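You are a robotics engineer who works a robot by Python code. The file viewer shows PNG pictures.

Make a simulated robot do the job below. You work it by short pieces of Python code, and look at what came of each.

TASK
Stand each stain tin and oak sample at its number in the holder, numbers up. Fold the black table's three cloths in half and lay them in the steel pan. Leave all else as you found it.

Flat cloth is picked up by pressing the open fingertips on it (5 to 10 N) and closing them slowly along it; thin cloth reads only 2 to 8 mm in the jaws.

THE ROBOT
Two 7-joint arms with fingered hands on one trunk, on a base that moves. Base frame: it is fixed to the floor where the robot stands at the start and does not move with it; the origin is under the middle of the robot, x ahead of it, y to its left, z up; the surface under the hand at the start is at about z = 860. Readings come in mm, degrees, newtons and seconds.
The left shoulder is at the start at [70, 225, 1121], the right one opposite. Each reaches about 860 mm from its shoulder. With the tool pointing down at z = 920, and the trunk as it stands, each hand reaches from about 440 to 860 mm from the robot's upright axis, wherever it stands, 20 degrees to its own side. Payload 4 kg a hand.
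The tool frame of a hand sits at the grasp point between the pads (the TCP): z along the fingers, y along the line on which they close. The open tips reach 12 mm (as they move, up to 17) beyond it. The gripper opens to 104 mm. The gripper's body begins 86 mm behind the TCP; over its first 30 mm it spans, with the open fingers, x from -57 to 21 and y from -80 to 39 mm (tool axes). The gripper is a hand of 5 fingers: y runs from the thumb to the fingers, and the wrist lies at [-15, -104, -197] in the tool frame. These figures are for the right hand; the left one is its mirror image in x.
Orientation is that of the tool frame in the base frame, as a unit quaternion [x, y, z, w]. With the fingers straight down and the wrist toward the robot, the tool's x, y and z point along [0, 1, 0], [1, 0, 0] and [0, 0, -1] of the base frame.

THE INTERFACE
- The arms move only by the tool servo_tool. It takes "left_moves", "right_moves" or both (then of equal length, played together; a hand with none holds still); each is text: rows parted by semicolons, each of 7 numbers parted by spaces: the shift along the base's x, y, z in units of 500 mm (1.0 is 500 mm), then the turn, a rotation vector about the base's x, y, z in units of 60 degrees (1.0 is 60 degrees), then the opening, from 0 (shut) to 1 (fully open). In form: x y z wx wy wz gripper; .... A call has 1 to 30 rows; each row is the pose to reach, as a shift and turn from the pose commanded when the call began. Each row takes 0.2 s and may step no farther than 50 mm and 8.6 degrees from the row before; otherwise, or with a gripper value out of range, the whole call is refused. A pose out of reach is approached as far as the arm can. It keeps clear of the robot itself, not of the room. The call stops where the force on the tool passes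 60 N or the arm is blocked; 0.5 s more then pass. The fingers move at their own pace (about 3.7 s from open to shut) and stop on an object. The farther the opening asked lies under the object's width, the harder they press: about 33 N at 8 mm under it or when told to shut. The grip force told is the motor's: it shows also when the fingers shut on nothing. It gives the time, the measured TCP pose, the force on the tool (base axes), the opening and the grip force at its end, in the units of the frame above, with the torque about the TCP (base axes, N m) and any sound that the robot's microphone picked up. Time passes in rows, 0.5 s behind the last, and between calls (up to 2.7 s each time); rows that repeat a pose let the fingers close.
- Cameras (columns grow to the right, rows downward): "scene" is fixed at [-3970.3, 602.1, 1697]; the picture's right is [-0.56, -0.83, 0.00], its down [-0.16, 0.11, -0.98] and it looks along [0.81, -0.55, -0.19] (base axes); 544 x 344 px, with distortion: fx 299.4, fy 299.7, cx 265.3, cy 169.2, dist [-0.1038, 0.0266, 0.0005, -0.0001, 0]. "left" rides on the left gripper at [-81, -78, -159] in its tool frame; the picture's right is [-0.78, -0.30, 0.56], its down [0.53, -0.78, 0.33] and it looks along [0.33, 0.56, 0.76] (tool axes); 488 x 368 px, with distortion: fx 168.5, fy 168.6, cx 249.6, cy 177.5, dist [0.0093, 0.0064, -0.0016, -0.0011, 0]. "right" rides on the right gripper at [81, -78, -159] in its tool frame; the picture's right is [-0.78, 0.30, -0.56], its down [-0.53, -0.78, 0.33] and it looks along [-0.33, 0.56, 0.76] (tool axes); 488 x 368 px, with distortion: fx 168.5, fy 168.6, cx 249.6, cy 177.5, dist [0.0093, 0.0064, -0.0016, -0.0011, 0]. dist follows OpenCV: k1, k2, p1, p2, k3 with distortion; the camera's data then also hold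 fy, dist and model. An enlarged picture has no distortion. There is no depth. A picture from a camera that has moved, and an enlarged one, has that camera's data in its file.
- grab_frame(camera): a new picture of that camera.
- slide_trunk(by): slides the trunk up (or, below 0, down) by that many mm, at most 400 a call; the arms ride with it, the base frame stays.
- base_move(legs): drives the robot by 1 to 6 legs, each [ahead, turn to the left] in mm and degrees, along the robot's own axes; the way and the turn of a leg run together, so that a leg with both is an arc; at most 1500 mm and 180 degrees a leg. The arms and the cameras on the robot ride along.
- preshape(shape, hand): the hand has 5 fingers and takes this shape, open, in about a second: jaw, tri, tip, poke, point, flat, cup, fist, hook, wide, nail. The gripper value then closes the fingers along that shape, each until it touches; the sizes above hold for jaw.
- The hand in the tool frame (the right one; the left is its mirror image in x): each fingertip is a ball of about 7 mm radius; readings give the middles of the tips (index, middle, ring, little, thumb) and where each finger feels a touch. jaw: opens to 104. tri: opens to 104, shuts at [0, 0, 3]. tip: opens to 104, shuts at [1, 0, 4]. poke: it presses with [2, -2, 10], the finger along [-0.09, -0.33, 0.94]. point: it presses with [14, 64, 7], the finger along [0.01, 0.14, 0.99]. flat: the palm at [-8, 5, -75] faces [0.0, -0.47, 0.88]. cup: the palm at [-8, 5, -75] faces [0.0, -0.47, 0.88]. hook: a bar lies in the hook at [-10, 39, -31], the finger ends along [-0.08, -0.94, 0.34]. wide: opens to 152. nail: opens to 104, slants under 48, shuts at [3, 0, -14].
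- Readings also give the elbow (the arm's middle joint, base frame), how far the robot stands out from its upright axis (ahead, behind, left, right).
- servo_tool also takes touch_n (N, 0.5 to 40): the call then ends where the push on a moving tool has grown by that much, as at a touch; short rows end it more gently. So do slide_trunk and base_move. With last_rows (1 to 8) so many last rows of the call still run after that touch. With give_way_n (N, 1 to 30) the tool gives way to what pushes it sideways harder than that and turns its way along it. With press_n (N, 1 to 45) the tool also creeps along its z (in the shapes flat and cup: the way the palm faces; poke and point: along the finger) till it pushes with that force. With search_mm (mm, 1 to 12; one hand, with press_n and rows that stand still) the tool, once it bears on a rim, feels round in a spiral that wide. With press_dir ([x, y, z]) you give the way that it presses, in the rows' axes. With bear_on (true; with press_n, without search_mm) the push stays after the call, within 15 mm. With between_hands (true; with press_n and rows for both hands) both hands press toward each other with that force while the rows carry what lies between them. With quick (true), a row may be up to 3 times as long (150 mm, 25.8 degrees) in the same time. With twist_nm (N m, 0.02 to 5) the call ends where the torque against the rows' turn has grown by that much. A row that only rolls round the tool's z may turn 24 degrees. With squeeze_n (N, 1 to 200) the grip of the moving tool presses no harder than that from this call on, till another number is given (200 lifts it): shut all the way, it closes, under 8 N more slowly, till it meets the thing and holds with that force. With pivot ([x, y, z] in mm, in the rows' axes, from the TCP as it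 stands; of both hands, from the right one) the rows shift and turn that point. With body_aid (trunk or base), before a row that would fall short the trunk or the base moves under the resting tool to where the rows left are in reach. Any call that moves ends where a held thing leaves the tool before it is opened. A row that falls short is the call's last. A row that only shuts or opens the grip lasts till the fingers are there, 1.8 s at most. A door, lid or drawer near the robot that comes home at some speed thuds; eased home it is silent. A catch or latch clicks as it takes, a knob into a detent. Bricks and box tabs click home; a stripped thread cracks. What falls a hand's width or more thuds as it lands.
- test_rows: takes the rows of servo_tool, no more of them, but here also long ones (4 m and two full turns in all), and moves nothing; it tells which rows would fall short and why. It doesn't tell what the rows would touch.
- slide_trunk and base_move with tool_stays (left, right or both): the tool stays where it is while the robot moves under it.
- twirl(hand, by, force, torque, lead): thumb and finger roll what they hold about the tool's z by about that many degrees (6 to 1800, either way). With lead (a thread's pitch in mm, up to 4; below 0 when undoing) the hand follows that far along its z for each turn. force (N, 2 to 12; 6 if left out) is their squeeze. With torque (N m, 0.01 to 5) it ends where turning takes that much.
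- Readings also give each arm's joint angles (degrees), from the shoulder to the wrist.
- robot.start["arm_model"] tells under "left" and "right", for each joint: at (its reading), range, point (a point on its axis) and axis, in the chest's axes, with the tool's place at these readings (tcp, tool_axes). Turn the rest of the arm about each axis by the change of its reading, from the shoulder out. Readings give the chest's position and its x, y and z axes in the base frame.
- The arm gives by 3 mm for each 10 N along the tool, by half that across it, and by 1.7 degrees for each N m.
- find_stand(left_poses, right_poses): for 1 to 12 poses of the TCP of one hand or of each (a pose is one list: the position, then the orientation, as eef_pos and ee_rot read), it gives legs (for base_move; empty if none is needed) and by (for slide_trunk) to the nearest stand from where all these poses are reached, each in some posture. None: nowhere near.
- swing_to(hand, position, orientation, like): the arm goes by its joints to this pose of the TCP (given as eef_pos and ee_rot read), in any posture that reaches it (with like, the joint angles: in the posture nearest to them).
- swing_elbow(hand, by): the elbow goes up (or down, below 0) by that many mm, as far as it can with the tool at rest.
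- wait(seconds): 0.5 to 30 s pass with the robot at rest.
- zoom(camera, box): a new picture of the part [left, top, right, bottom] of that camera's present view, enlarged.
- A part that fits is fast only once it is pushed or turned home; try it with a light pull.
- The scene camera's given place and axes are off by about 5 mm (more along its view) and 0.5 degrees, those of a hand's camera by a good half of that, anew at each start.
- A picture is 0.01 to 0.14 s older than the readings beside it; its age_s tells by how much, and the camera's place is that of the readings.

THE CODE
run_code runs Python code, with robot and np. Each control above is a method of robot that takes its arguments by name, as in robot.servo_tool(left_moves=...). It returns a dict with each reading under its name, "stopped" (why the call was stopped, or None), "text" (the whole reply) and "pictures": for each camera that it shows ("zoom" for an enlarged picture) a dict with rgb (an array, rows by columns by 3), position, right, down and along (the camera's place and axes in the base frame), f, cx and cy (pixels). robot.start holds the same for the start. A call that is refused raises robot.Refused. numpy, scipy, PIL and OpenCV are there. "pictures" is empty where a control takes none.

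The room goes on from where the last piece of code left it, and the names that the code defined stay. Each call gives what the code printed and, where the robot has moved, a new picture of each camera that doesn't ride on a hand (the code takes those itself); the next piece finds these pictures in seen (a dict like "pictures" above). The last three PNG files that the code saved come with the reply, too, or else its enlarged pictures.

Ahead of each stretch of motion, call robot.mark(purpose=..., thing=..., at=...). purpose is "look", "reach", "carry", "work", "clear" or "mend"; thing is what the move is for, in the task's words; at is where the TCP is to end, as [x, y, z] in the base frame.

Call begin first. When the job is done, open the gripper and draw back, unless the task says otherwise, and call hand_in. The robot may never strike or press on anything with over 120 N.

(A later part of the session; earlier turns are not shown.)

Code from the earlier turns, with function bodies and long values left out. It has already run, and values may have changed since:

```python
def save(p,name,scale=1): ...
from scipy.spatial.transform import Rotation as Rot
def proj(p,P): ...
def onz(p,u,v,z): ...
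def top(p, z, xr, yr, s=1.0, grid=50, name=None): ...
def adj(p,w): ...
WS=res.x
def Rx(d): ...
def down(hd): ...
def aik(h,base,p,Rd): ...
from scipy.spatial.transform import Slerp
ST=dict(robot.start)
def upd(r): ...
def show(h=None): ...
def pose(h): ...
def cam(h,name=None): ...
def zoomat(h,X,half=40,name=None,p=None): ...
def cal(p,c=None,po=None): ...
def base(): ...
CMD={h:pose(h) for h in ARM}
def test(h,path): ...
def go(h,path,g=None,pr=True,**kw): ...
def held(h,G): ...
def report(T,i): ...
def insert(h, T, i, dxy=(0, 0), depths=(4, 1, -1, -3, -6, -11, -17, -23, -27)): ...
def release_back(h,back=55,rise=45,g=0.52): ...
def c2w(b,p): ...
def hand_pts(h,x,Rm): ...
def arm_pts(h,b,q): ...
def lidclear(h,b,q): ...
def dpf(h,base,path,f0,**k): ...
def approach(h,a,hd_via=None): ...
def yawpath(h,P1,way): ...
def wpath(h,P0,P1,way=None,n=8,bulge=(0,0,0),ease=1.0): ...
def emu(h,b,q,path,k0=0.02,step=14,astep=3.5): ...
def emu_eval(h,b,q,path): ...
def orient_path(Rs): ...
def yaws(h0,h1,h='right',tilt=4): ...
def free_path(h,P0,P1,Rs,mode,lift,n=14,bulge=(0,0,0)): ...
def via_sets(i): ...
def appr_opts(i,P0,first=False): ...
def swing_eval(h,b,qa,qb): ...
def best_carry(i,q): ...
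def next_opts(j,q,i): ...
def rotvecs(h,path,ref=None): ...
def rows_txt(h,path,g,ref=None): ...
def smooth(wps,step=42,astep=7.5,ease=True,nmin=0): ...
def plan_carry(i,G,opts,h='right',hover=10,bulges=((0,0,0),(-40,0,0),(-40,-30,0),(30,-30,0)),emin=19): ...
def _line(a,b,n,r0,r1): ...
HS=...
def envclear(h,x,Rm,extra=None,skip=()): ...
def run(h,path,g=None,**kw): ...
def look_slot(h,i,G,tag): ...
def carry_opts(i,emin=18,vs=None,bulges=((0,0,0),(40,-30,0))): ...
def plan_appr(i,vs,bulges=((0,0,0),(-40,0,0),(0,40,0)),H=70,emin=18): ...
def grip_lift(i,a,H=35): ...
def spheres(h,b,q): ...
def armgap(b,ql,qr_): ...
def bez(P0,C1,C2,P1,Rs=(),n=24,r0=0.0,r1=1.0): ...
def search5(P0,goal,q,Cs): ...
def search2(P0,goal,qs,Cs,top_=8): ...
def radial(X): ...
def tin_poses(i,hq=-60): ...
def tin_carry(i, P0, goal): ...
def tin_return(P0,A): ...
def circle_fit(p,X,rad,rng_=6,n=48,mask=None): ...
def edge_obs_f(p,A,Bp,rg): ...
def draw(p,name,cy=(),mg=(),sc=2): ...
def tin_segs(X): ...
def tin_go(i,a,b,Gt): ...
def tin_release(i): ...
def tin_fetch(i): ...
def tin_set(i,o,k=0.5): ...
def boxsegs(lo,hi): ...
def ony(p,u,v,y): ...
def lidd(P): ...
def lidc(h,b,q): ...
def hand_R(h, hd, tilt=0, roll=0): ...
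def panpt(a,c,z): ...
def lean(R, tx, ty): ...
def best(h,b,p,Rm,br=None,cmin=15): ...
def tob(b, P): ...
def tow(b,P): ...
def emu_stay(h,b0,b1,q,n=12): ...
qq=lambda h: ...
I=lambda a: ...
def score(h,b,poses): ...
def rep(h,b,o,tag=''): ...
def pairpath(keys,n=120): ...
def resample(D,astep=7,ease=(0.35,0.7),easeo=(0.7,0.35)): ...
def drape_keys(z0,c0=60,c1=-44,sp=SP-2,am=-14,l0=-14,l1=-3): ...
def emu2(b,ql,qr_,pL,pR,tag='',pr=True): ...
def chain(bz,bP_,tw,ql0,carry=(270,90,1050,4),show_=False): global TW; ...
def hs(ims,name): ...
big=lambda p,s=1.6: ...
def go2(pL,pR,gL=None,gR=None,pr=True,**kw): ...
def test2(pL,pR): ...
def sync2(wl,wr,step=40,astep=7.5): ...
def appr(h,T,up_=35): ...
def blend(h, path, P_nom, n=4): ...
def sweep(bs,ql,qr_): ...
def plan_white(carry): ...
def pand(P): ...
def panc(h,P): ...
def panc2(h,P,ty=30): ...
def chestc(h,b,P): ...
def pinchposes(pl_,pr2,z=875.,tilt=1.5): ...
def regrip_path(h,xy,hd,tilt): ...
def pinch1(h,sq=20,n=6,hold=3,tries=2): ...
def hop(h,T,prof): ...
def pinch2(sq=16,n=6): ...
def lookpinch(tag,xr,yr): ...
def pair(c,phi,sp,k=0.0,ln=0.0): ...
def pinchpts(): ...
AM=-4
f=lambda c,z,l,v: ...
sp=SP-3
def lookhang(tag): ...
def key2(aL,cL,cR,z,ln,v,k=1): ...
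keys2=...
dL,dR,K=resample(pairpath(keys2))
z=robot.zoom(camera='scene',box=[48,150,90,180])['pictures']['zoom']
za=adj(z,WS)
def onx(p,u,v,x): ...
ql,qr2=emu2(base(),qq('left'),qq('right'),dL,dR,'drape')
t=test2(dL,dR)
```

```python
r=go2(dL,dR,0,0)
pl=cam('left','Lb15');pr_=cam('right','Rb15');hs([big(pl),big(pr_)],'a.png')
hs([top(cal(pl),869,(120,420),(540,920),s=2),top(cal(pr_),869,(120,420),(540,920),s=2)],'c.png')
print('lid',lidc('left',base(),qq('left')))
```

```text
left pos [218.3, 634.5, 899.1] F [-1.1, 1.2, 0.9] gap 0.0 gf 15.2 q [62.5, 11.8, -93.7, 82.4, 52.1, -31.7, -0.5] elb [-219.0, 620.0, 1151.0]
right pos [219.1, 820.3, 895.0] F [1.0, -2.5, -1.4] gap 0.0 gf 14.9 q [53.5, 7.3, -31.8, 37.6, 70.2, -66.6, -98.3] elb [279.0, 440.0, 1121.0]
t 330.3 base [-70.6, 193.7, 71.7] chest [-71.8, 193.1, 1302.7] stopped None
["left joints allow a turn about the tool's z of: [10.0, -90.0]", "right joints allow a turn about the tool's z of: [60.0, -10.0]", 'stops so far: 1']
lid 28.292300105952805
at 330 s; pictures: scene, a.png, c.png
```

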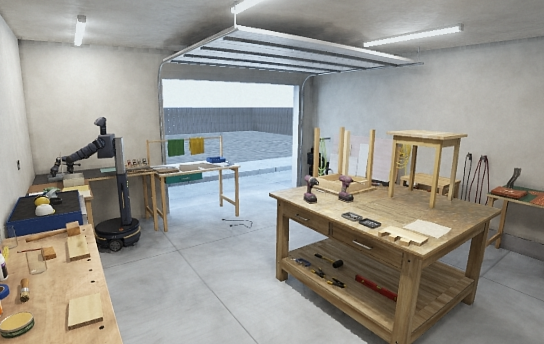

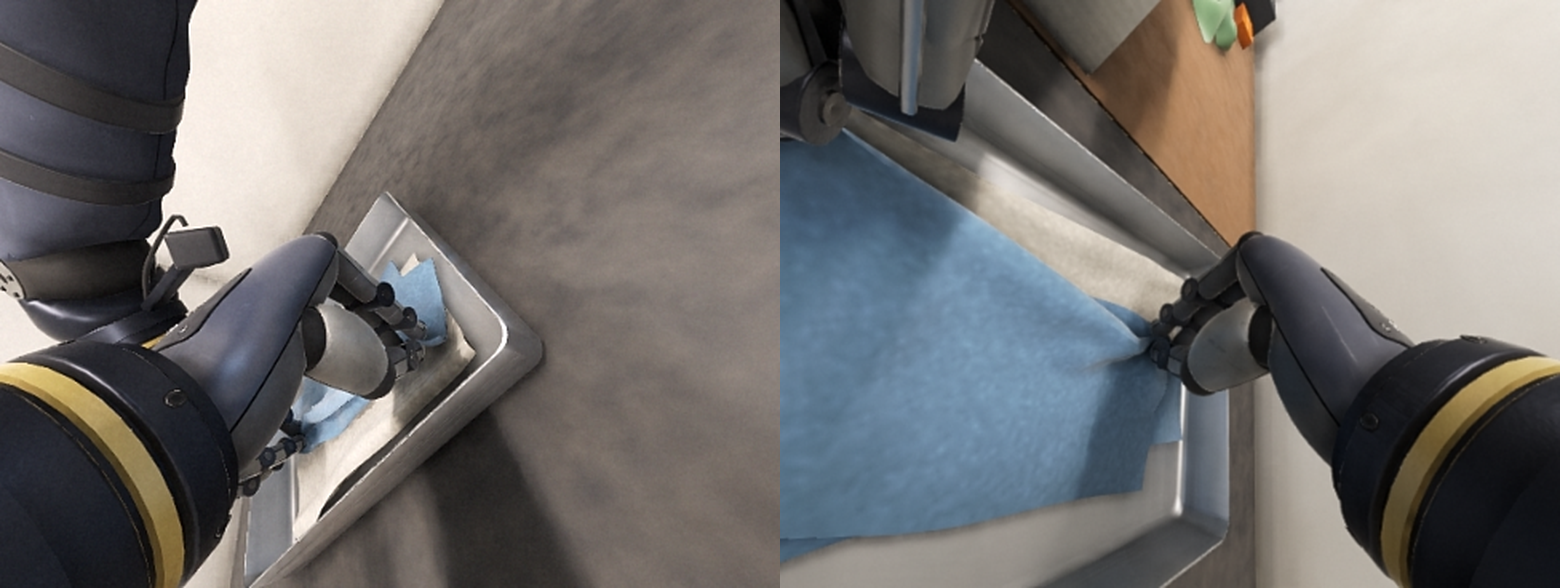

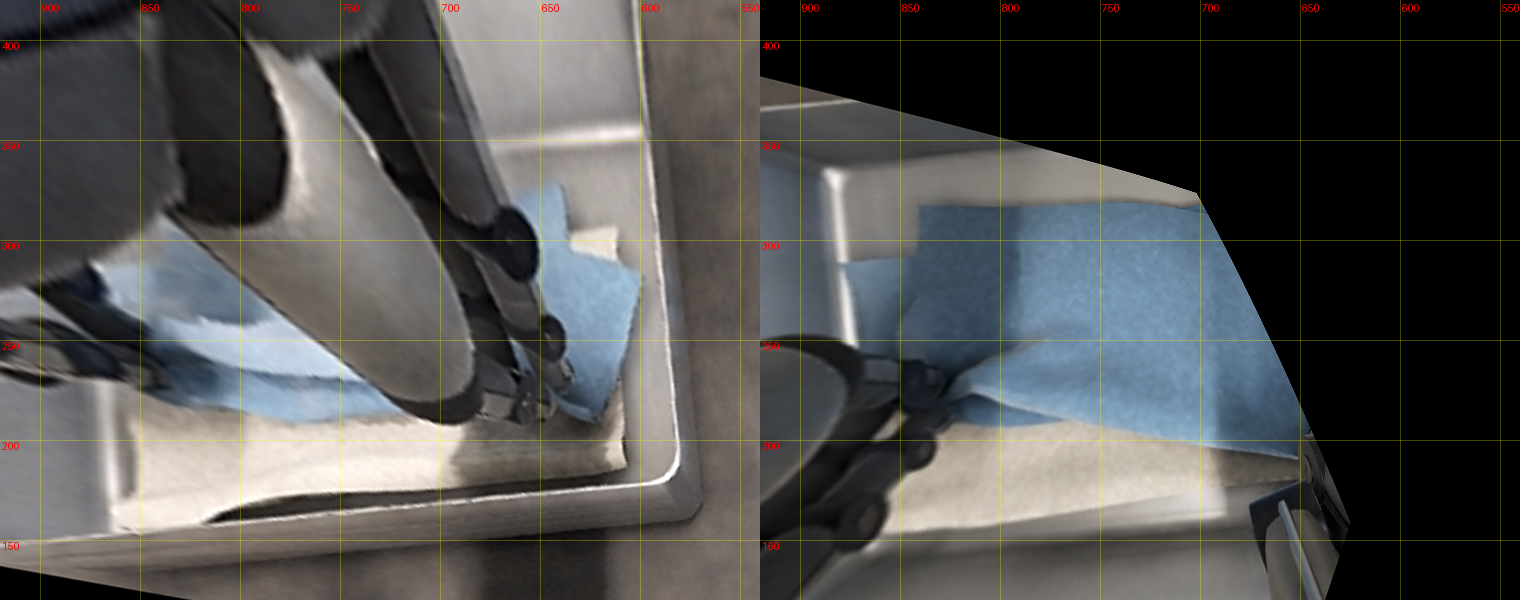

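```python
PH=53.;U=np.array([np.cos(np.radians(PH)),np.sin(np.radians(PH)),0]);V=np.array([U[1],-U[0],0]);A1=np.array([258,309,0.])
g=lambda v,z,k,sv:[*(A1+U*sp/2+V*v+[0,0,z]),PH,sp,k,0,sv]
up_=[k_[:7]+[26] for k_ in keys2[::-1][:-2]]
up_=[up_[0],up_[2],up_[4],key2(-112,62,68,1008,-10,30)]
keys=up_+[[*panpt(-45,45,1056),93,sp,0.9,-8,36],[250,590,1060,75,sp,0.6,-3,38],g(-146,1030,0.25,26),g(-144,1003,0.2,18),g(-124,978,0.15,18),g(-88,948,0.1,20),g(-46,920,0.05,20),g(-15,899,0,16),g(0,890,0,14)]
pL,pR,K=resample(pairpath(keys,240));print(len(pL));b=base()
n1=int(np.argmax(K[:,2]<1036) if False else np.where(K[:,2]>1028)[0][-1])+1;print(n1,I(K[n1-1,:4]))
ql,qr2=emu2(b,qq('left'),qq('right'),pL[:n1],pR[:n1],'out');ql,qr2=emu2(b,ql,qr2,pL[n1:],pR[n1:],'lay')
print(test2(pL[:30],pR[:30]),min(chestc('left',b,P_) for P_ in pL),min(panc2('right',P_,12) for P_ in pR),min(panc2('left',P_,12) for P_ in pL))
```

```text
30
17 [199, 477, 1039, 54]
out left err 2.2 mg 20 cl 16 lid 18 q [69, 9, -87, 119, 68, -59, 0] elb [-198, 633, 1188]
out right err 0.4 mg 22 cl 99 lid 97 q [25, 47, -21, 122, 73, -81, -28] elb [425, 224, 1103]
   gap 21 min j4 [74, 39] min j2 [-3, 8]
lay left err 0.2 mg 7 cl 21 lid 23 q [52, -16, -99, 83, 58, -51, -8] elb [-83, 527, 1107]
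lay right err 0.2 mg 23 cl 165 lid 147 q [-6, 58, -8, 104, 89, -65, -64] elb [429, 103, 1126]
   gap 67 min j4 [83, 104] min j2 [-16, 48]
every row is in reach 40.53401496032376 30.38537188402467 11.533560655987564
at 330 s; pictures: scene
```

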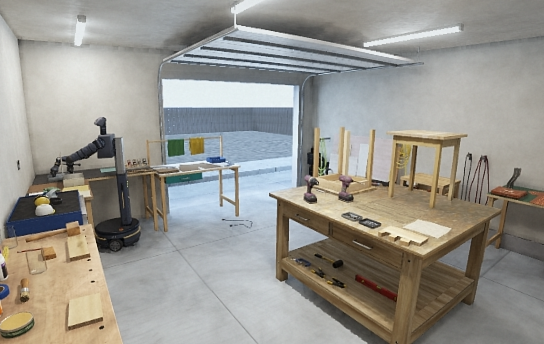

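```python
PH=45.;U=np.array([np.cos(np.radians(PH)),np.sin(np.radians(PH)),0]);V=np.array([U[1],-U[0],0]);A1=np.array([232,325,0.])
keys=up_+[[*panpt(-45,48,1056),92,sp,0.9,-8,36],[265,585,1060,72,sp,0.6,-3,38],g(-146,1030,0.25,26),g(-144,1003,0.2,18),g(-124,978,0.15,18),g(-88,948,0.1,20),g(-46,920,0.05,20),g(-15,899,0,16),g(0,890,0,14)]
pL,pR,K=resample(pairpath(keys,240));print(len(pL));n1=np.where(K[:,2]>1028)[0][-1]+1
P=pose('left');Q,E,m=aik('left',b,*P);k=(Q[:,5]<0)&(Q[:,0]<70)
for q,e in list(zip(Q[k],E[k])):
    if 1050<e[2]<1125:
        print(I(e),round(lidc('left',b,q)));o=emu('left',b,q,pL[:n1]);q2=rep('left',b,o,'  out');print('    max elbow y',round(o[:,9].max()));rep('left',b,emu('left',b,q2,pL[n1:]),'  lay')
print(min(chestc('left',b,P_) for P_ in pL),min(lidd(P_[0]+(HS[:,:3]*[-1,1,1])@P_[1].T).min() for P_ in pL))
```

```text
30
[-217, 547, 1058] 29
  out left err 1.5 mg 14 cl 37 lid 28 q [50, 8, -67, 116, 70, -80, -24] elb [-210, 582, 1096]
    max elbow y 582
  lay left err 0.2 mg 12 cl 35 lid 56 q [38, -11, -85, 86, 55, -65, -29] elb [-122, 493, 1052]
[-220, 557, 1067] 29
  out left err 1.6 mg 15 cl 36 lid 28 q [51, 9, -69, 116, 71, -78, -23] elb [-212, 588, 1103]
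    max elbow y 588
  lay left err 0.2 mg 12 cl 37 lid 59 q [39, -11, -86, 86, 56, -64, -28] elb [-121, 497, 1056]
[-222, 567, 1076] 29
  out left err 1.8 mg 16 cl 35 lid 28 q [53, 9, -70, 116, 72, -76, -23] elb [-214, 594, 1111]
    max elbow y 594
  lay left err 0.2 mg 12 cl 40 lid 60 q [41, -11, -87, 86, 57, -63, -27] elb [-120, 503, 1061]
[-224, 576, 1086] 29
  out left err 1.9 mg 17 cl 34 lid 28 q [55, 10, -72, 116, 73, -74, -22] elb [-215, 601, 1120]
    max elbow y 601
  lay left err 0.2 mg 12 cl 42 lid 53 q [42, -11, -89, 86, 58, -62, -26] elb [-118, 509, 1066]
[-224, 585, 1096] 29
  out left err 2.0 mg 18 cl 32 lid 28 q [57, 11, -74, 116, 74, -71, -21] elb [-217, 608, 1131]
    max elbow y 608
  lay left err 0.2 mg 12 cl 44 lid 46 q [44, -11, -90, 86, 59, -60, -25] elb [-116, 516, 1073]
[-224, 593, 1107] 29
  out left err 2.2 mg 18 cl 31 lid 28 q [60, 11, -76, 116, 75, -69, -20] elb [-218, 616, 1143]
    max elbow y 616
  lay left err 0.2 mg 12 cl 37 lid 39 q [46, -11, -92, 87, 61, -59, -24] elb [-113, 522, 1080]
[-224, 601, 1118] 29
  out left err 2.4 mg 19 cl 27 lid 28 q [63, 12, -79, 116, 77, -66, -20] elb [-219, 623, 1156]
    max elbow y 623
  lay left err 0.2 mg 12 cl 29 lid 31 q [48, -11, -94, 87, 62, -57, -22] elb [-111, 529, 1088]
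62.71482239569664 76.73755711743628
at 330 s; pictures: none, as the robot has not moved
```

```python
robot.mark(purpose='mend',thing='blue cloth',at=I(pR[-1][0]))
r=upd(robot.swing_elbow(hand='left',by=-75));show('left')
t=test2(pL,pR);print(t);ql,qr2=emu2(b,qq('left'),qq('right'),pL,pR,'all')
if t.startswith('every'):
    r=go2(pL,pR,0,0)
    pl=cam('left','Lb16');pr_=cam('right','Rb16');hs([big(pl),big(pr_)],'a.png')
    hs([top(cal(pl),863,(80,430),(260,620),s=2),top(cal(pr_),863,(80,430),(260,620),s=2)],'c.png')
```

```text
left pos [218.3, 634.6, 898.9] F [-1.8, 0.6, 1.1] gap 0.0 gf 14.8 q [47.0, 9.9, -71.9, 82.3, 48.0, -44.4, -17.7] elb [-223.0, 574.0, 1083.0]
t 331.3 base [-70.6, 193.7, 71.7] chest [-71.7, 192.8, 1302.6] stopped None
every row is in reach
all left err 1.6 mg 12 cl 34 lid 29 q [42, -11, -88, 86, 58, -62, -26] elb [-118, 507, 1064]
all right err 0.6 mg 23 cl 99 lid 99 q [-11, 58, -6, 108, 85, -60, -55] elb [425, 89, 1126]
   gap 23 min j4 [74, 39] min j2 [-11, 8]
left pos [239.0, 318.3, 890.8] F [-2.4, 0.5, 0.6] gap 0.0 gf 14.9 q [47.4, -11.1, -93.2, 86.5, 61.6, -57.5, -22.6] elb [-111.0, 527.0, 1086.0]
right pos [355.3, 461.2, 887.9] F [1.5, 0.2, -0.2] gap 0.0 gf 15.0 q [-11.3, 51.9, -0.4, 107.7, 80.8, -66.0, -55.9] elb [404.0, 88.0, 1099.0]
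t 337.7 base [-70.6, 193.7, 71.7] chest [-71.6, 192.8, 1302.8] stopped None
["left joints allow a turn about the tool's z of: [20.0, -40.0]", "right joints allow a turn about the tool's z of: [100.0, -160.0]", 'stops so far: 1']
at 338 s; pictures: scene, a.png, c.png
```

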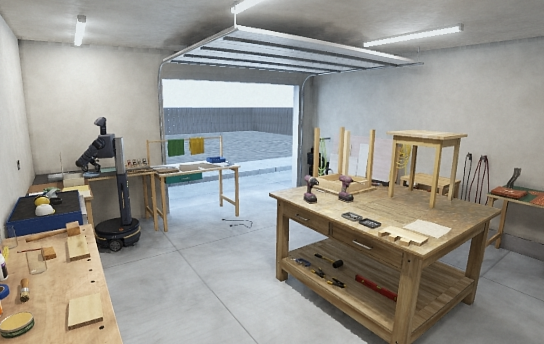

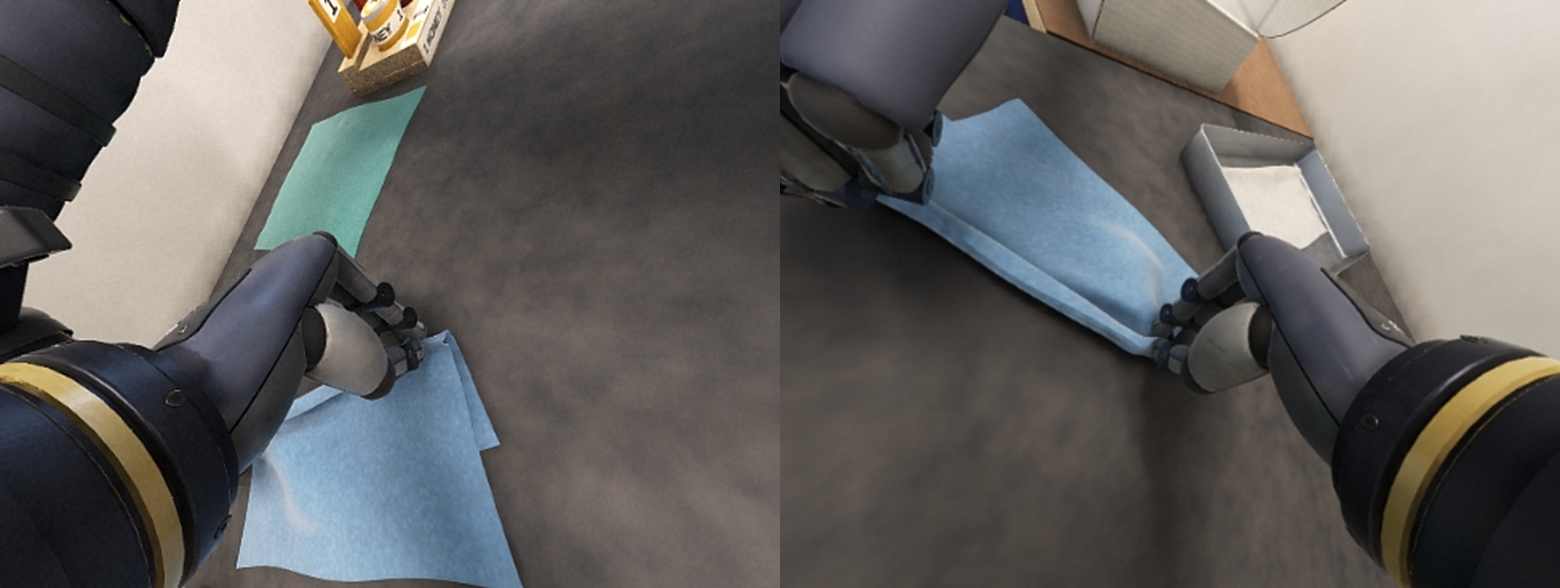

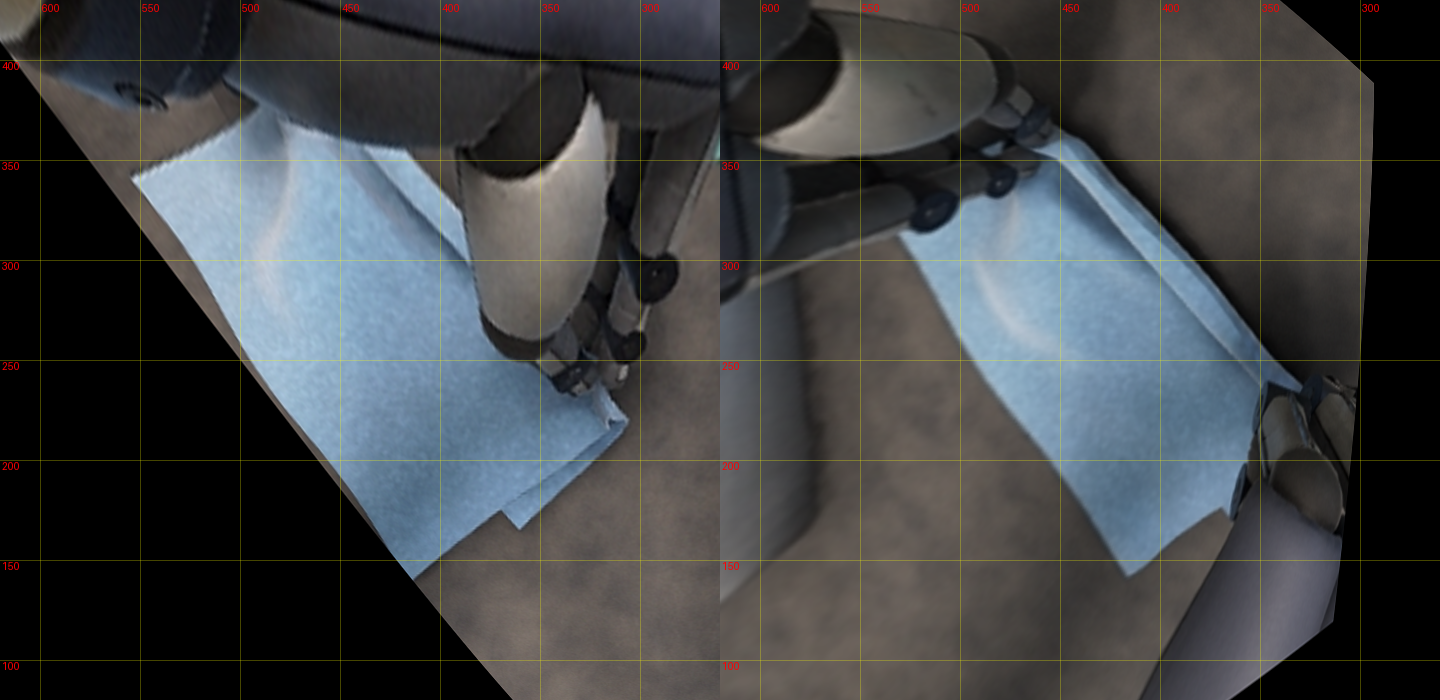

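```python
P=CMD['left'];LT=down(-47)@Rx(4);T=np.array([146,438,874.5]);sl=Slerp([0,1],Rot.from_matrix([P[1],LT]));path=[]
for s,z,dv in[(0,890,0),(0,891,1),(0,897,4),(0,908,6),(0.1,918,4),(0.32,921,0),(0.58,918,0),(0.82,906,0),(0.96,891,0),(1,880,0),(1,874.5,0)]:
    p=P[0]+(T-P[0])*s+V*dv;p[2]=z;path.append((p,sl(s).as_matrix()))
d=np.array([19,-42,0.]);drag=[(T+d*s,LT) for s in(0,0,0.05,0.17,0.34,0.52,0.7,0.85,0.96,1)]
ql,_=emu2(b,qq('left'),qq('right'),path+drag,[CMD['right']]*21,'fix');t=test('left',path+drag);print(t,min(chestc('left',b,P_) for P_ in path+drag))
if t.startswith('every') and lidc('left',b,ql)>25:
    r=go('left',path,0.35)
    if not r['stopped']: r=go('left',drag,0.35,press_n=4)
    pl=cam('left','Lb17');pr_=cam('right','Rb17');hs([big(pl),big(pr_)],'a.png')
    hs([top(cal(pl),863,(80,430),(260,620),s=2),top(cal(pr_),863,(80,430),(260,620),s=2)],'c.png')
```

```text
fix left err 0.2 mg 11 cl 43 lid 67 q [50, 3, -92, 95, 66, -61, -30] elb [-181, 569, 1090]
fix right err 0.0 mg 36 cl 171 lid 272 q [-11, 52, 0, 108, 81, -66, -56] elb [405, 89, 1100]
   gap 64 min j4 [86, 108] min j2 [-12, 52]
every row is in reach 51.32171047783392
left pos [145.8, 438.4, 874.8] F [-1.8, 1.0, 0.7] gap 35.1 gf 0.1 q [51.6, 7.9, -89.4, 95.1, 70.7, -61.2, -36.6] elb [-207.0, 583.0, 1098.0]
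t 341.2 base [-70.6, 193.7, 71.7] chest [-71.7, 192.9, 1302.8] stopped None
["left joints allow a turn about the tool's z of: [80.0, -120.0]", 'stops so far: 1']
left pos [165.2, 397.3, 874.7] F [-2.0, 3.6, 5.4] gap 35.9 gf 0.0 q [49.8, 2.8, -91.2, 94.9, 65.9, -61.2, -30.6] elb [-181.0, 568.0, 1089.0]
t 343.7 base [-70.6, 193.7, 71.7] chest [-72.0, 193.1, 1302.7] stopped None
["left joints allow a turn about the tool's z of: [60.0, -100.0]", 'stops so far: 1']
at 344 s; pictures: scene, a.png, c.png
```

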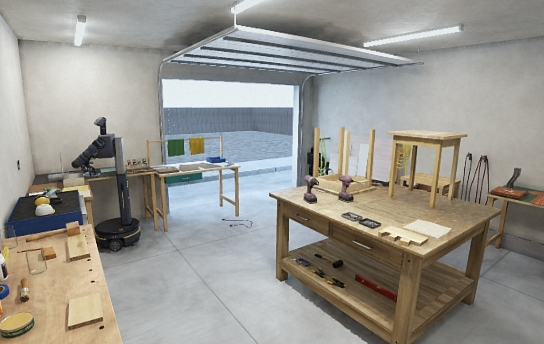

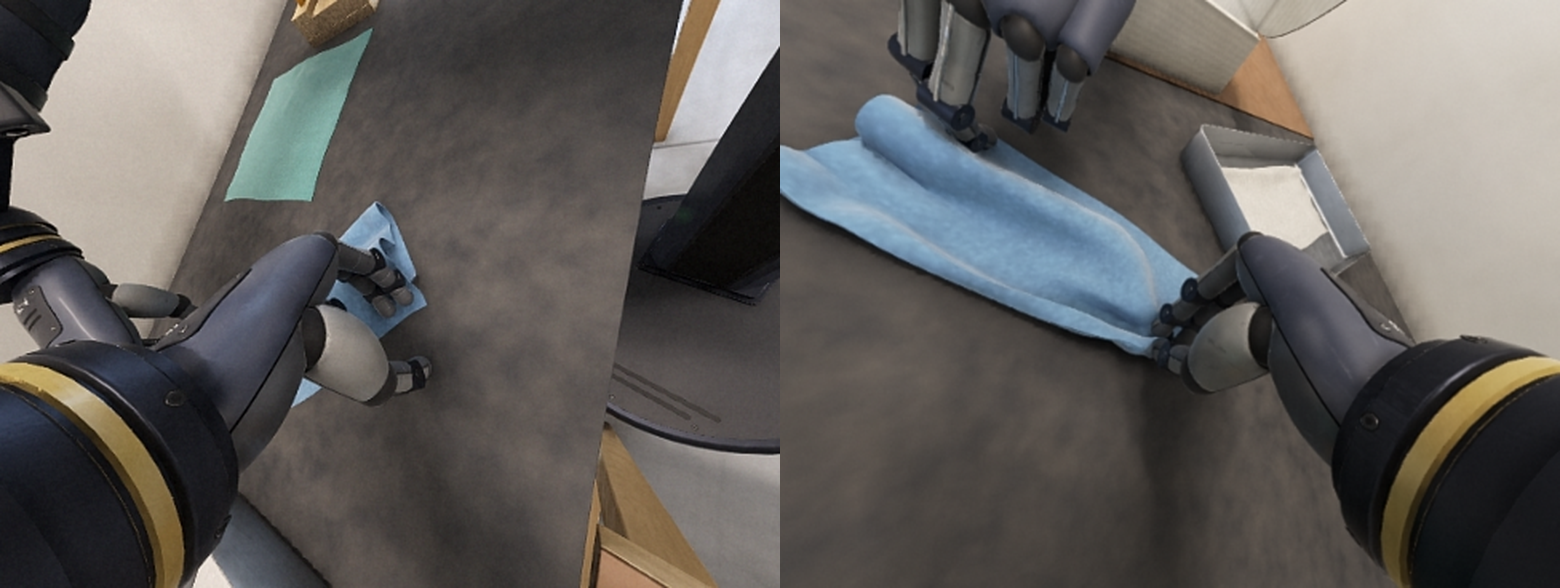

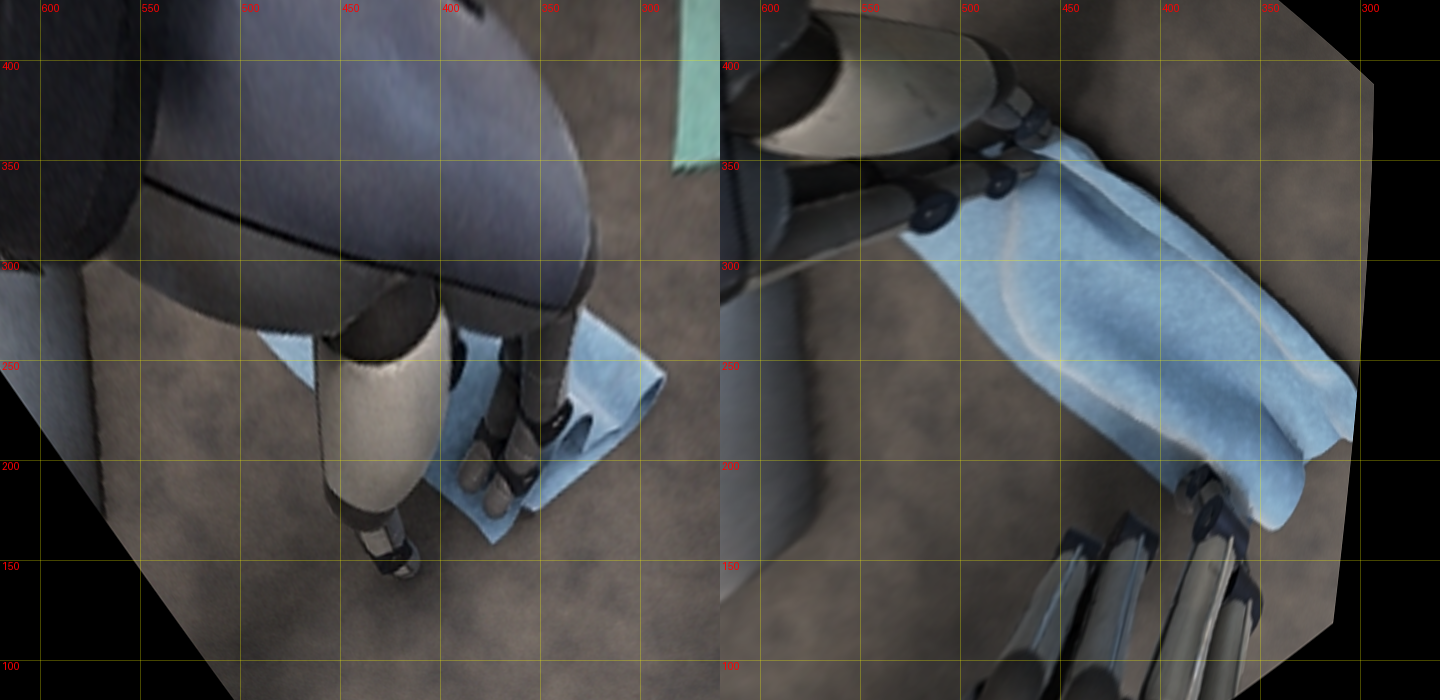

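```python
zl=zoomat('left',[205,345,870],48);save(zl,'a.png',2)
z=robot.zoom(camera='right',box=[0,30,160,170])['pictures']['zoom'];save(z,'b.png',2)
p,Rm=pose('left');print(np.round((np.array(ST['left_fingertips'])@Rm.T+p)[[0,1,4]],1).tolist())
```

```text
[[176.9, 371.2, 868.5], [189.5, 384.1, 868.5], [146.5, 417.0, 873.7]]
at 344 s; pictures: a.png, b.png
```

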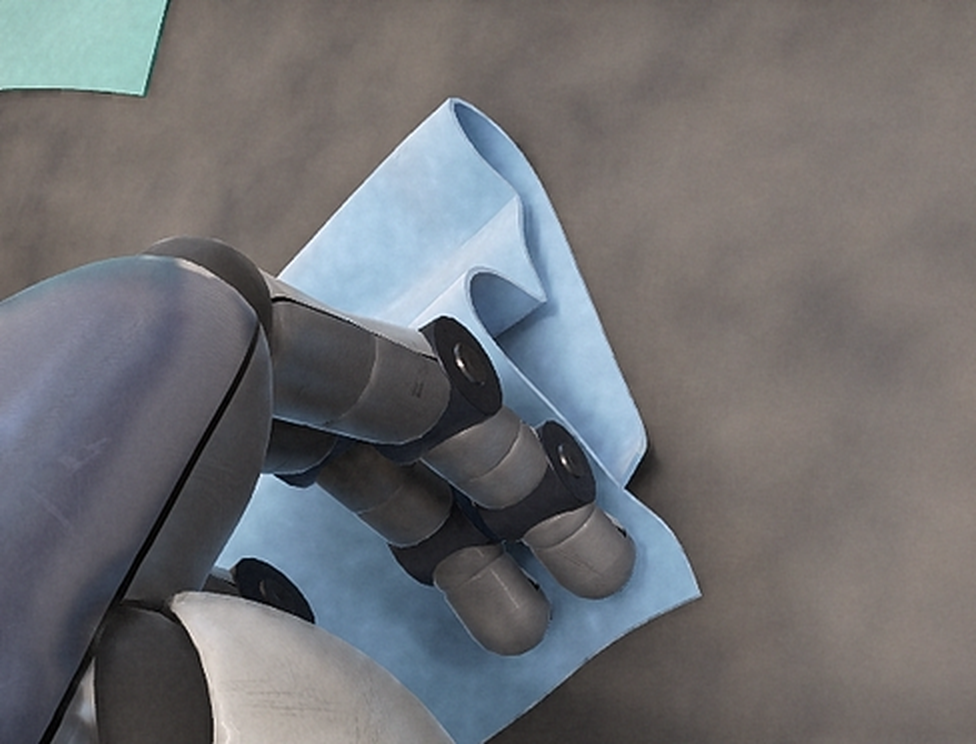

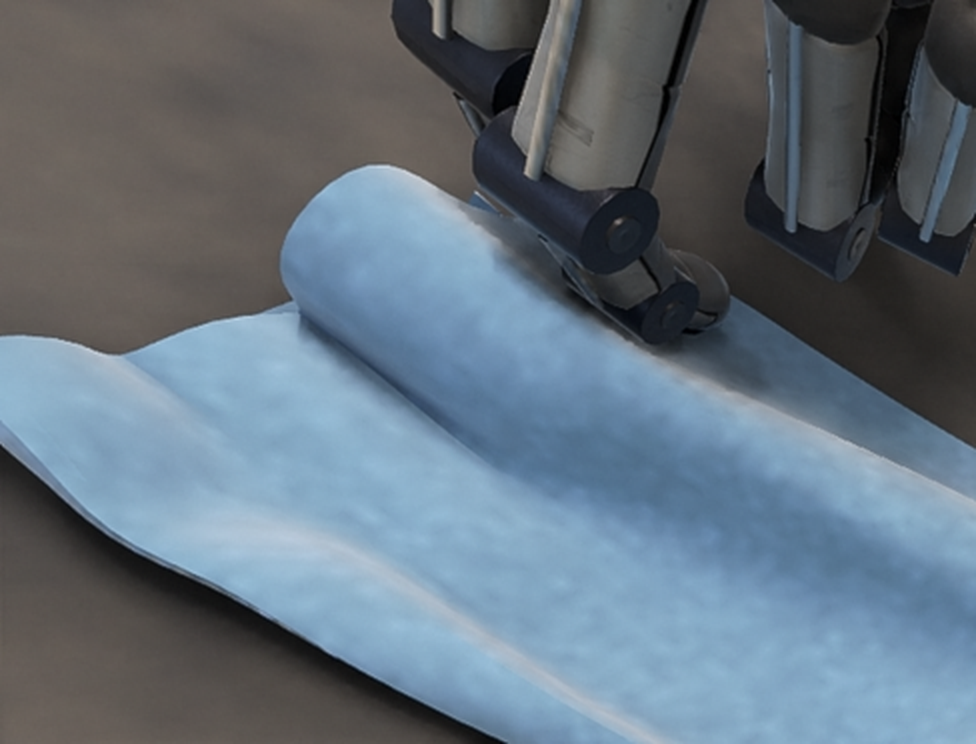

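```python
P=CMD['left'];dv=np.array([np.cos(np.radians(-47)),np.sin(np.radians(-47)),0])
path=[(P[0]+dv*s+[0,0,z],P[1]) for s,z in[(0,3),(1,5),(5,5.5),(13,5.5),(23,5.5),(33,5.5),(42,5.5),(49,5.5),(52,5.5)]]
print(test('left',path));r=go('left',path,0.35)
pl=cam('left','Lb18');pr_=cam('right','Rb18')
hs([top(cal(pl),863,(80,430),(260,620),s=2),top(cal(pr_),863,(80,430),(260,620),s=2)],'c.png')
zl=zoomat('left',[215,335,870],55);save(zl,'a.png',2);save(pr_,'b.png',2)
```

```text
every row is in reach
left pos [200.3, 358.4, 877.7] F [-2.2, -0.2, 1.2] gap 35.6 gf 0.0 q [48.5, -5.2, -92.4, 90.1, 62.9, -61.8, -26.6] elb [-140.0, 546.0, 1086.0]
t 346.0 base [-70.6, 193.7, 71.7] chest [-71.8, 192.9, 1302.7] stopped None
["left joints allow a turn about the tool's z of: [40.0, -70.0]", 'stops so far: 1']
at 346 s; pictures: scene, c.png, a.png, b.png
```

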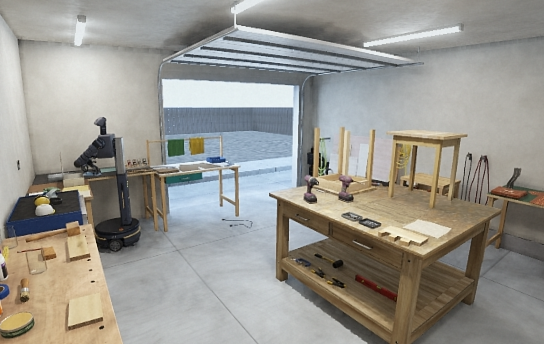

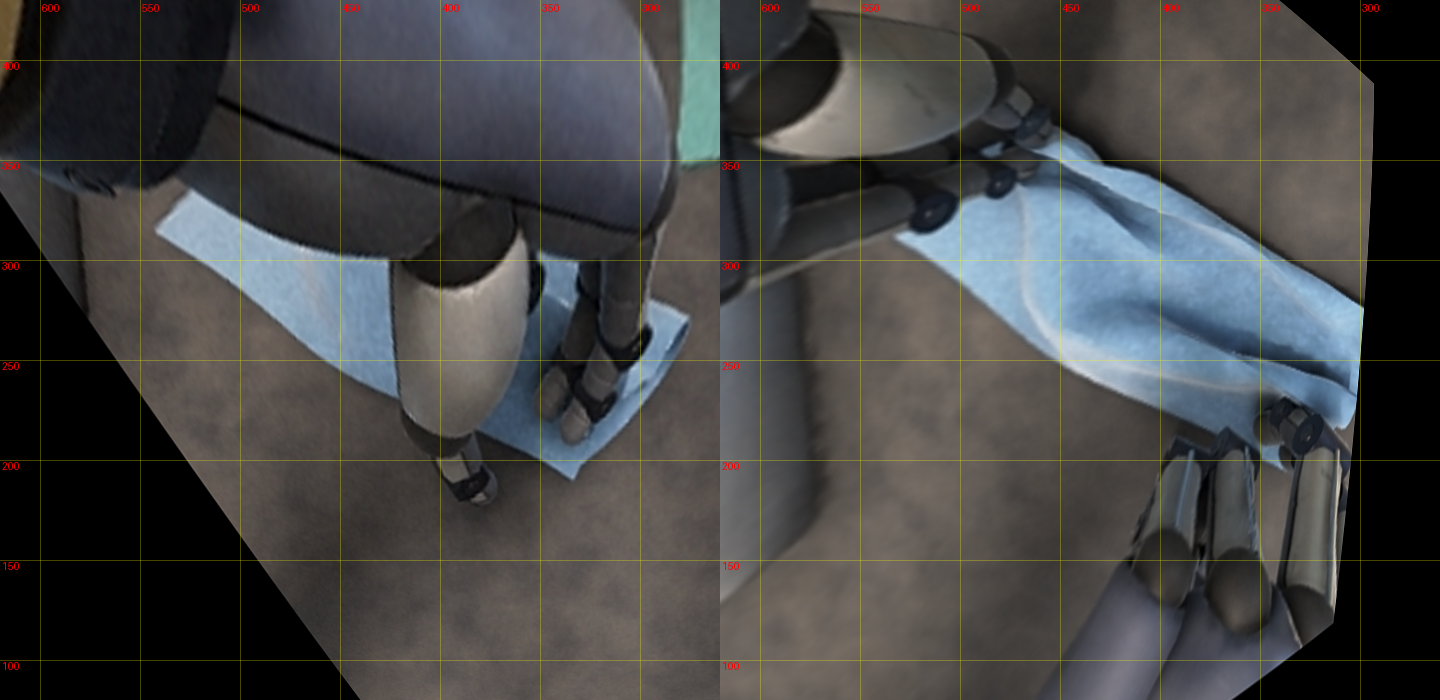

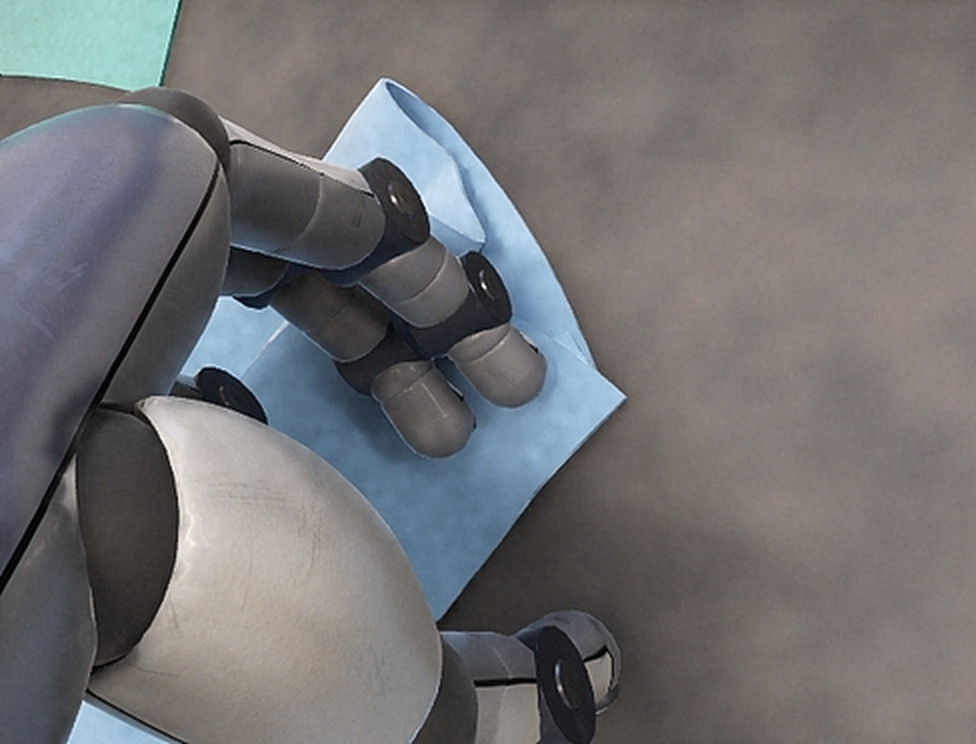

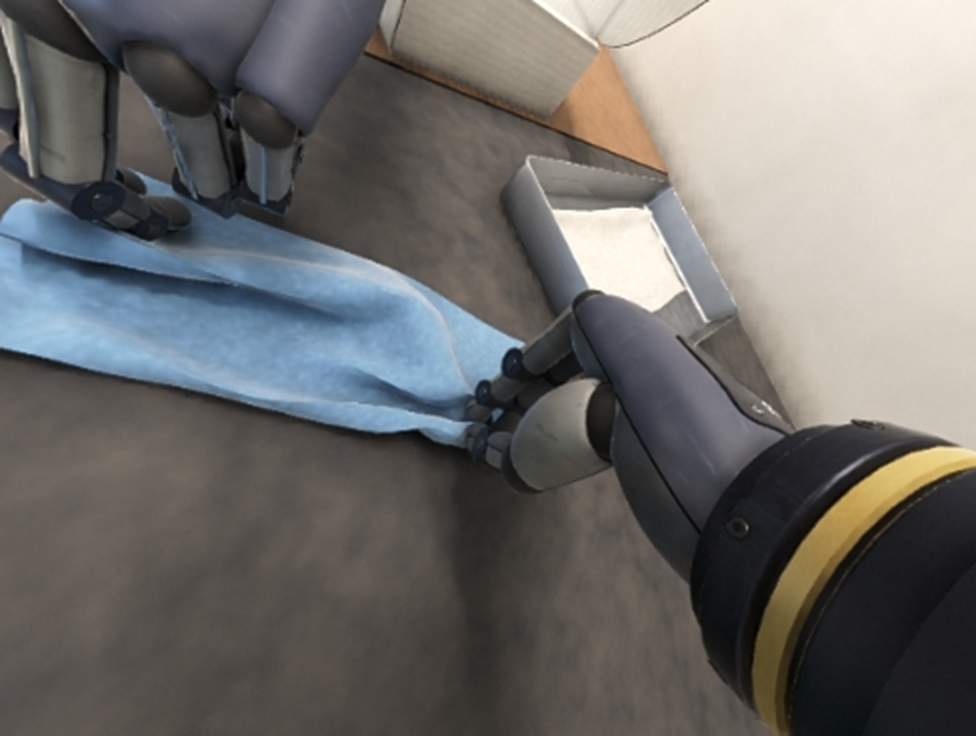

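```python
P=CMD['left'];T=(np.array([232,336,903.]),down(-25)@Rx(-4))
path=hop('left',T,[(0,884),(0.05,894),(0.35,901),(0.75,903),(1,903)]);print(test('left',path))
r=go('left',path,[0.35,0.35,0.29,0.29,0.29])
pl=cam('left','Lb19');pr_=cam('right','Rb19')
zl=zoomat('left',[225,320,868],45);save(zl,'a.png',2)
z=robot.zoom(camera='right',box=[0,60,160,180])['pictures']['zoom'];z['h']='right';save(z,'b.png',2)
hs([top(cal(zl),865,(170,300),(260,400),s=5,grid=10),top(cal(z),865,(170,300),(260,400),s=5,grid=10)],'c.png')
```

```text
every row is in reach
Traceback (most recent call last):
  File "code186", line 3, in <module>
    r=go('left',path,[0.35,0.35,0.29,0.29,0.29])
  File "code32", line 13, in go
    r=upd(robot.servo_tool(**{h+'_moves':rows_txt(h,path,gl)},**kw));GR[h]=gl[-1]
          ~~~~~~~~~~~~~~~~^^^^^^^^^^^^^^^^^^^^^^^^^^^^^^^^^^^^^^^^^
Refused: row 4 steps farther than a row can; nothing moved
at 346 s; pictures: scene
```

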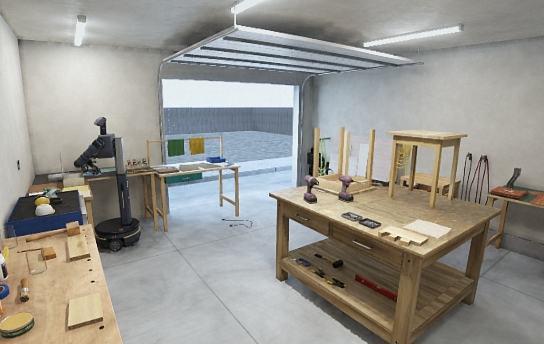

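```python
import inspect
lookpinch('s0',(130,480),(230,600))
show()
```

```text
left [[-9.1, 24.7, 4.1], [8.5, 25.3, 4.3], [-0.3, -27.0, 2.9]] [[210.2, 334.4, 871.9], [223.5, 345.9, 871.6], [181.6, 378.1, 876.7]]
right [[8.7, -1.7, 2.1], [-9.9, -5.3, 0.6], [1.1, -15.1, 3.2]] [[349.9, 454.2, 886.0], [365.6, 464.8, 887.4], [364.8, 450.1, 884.7]]
left pos [200.3, 358.4, 877.7] F [-2.2, -0.2, 1.2] gap 35.6 gf 0.0 q [48.5, -5.2, -92.4, 90.1, 62.9, -61.8, -26.6] elb [-140.0, 546.0, 1086.0]
right pos [354.9, 461.5, 888.1] F [1.3, 0.3, -0.2] gap 0.0 gf 15.3 q [-11.2, 51.9, -0.5, 107.8, 80.8, -66.1, -55.8] elb [404.0, 89.0, 1099.0]
t 346.0 base [-70.6, 193.7, 71.7] chest [-71.8, 192.9, 1302.7] stopped None
at 346 s; pictures: b.png, c.png, a.png
```

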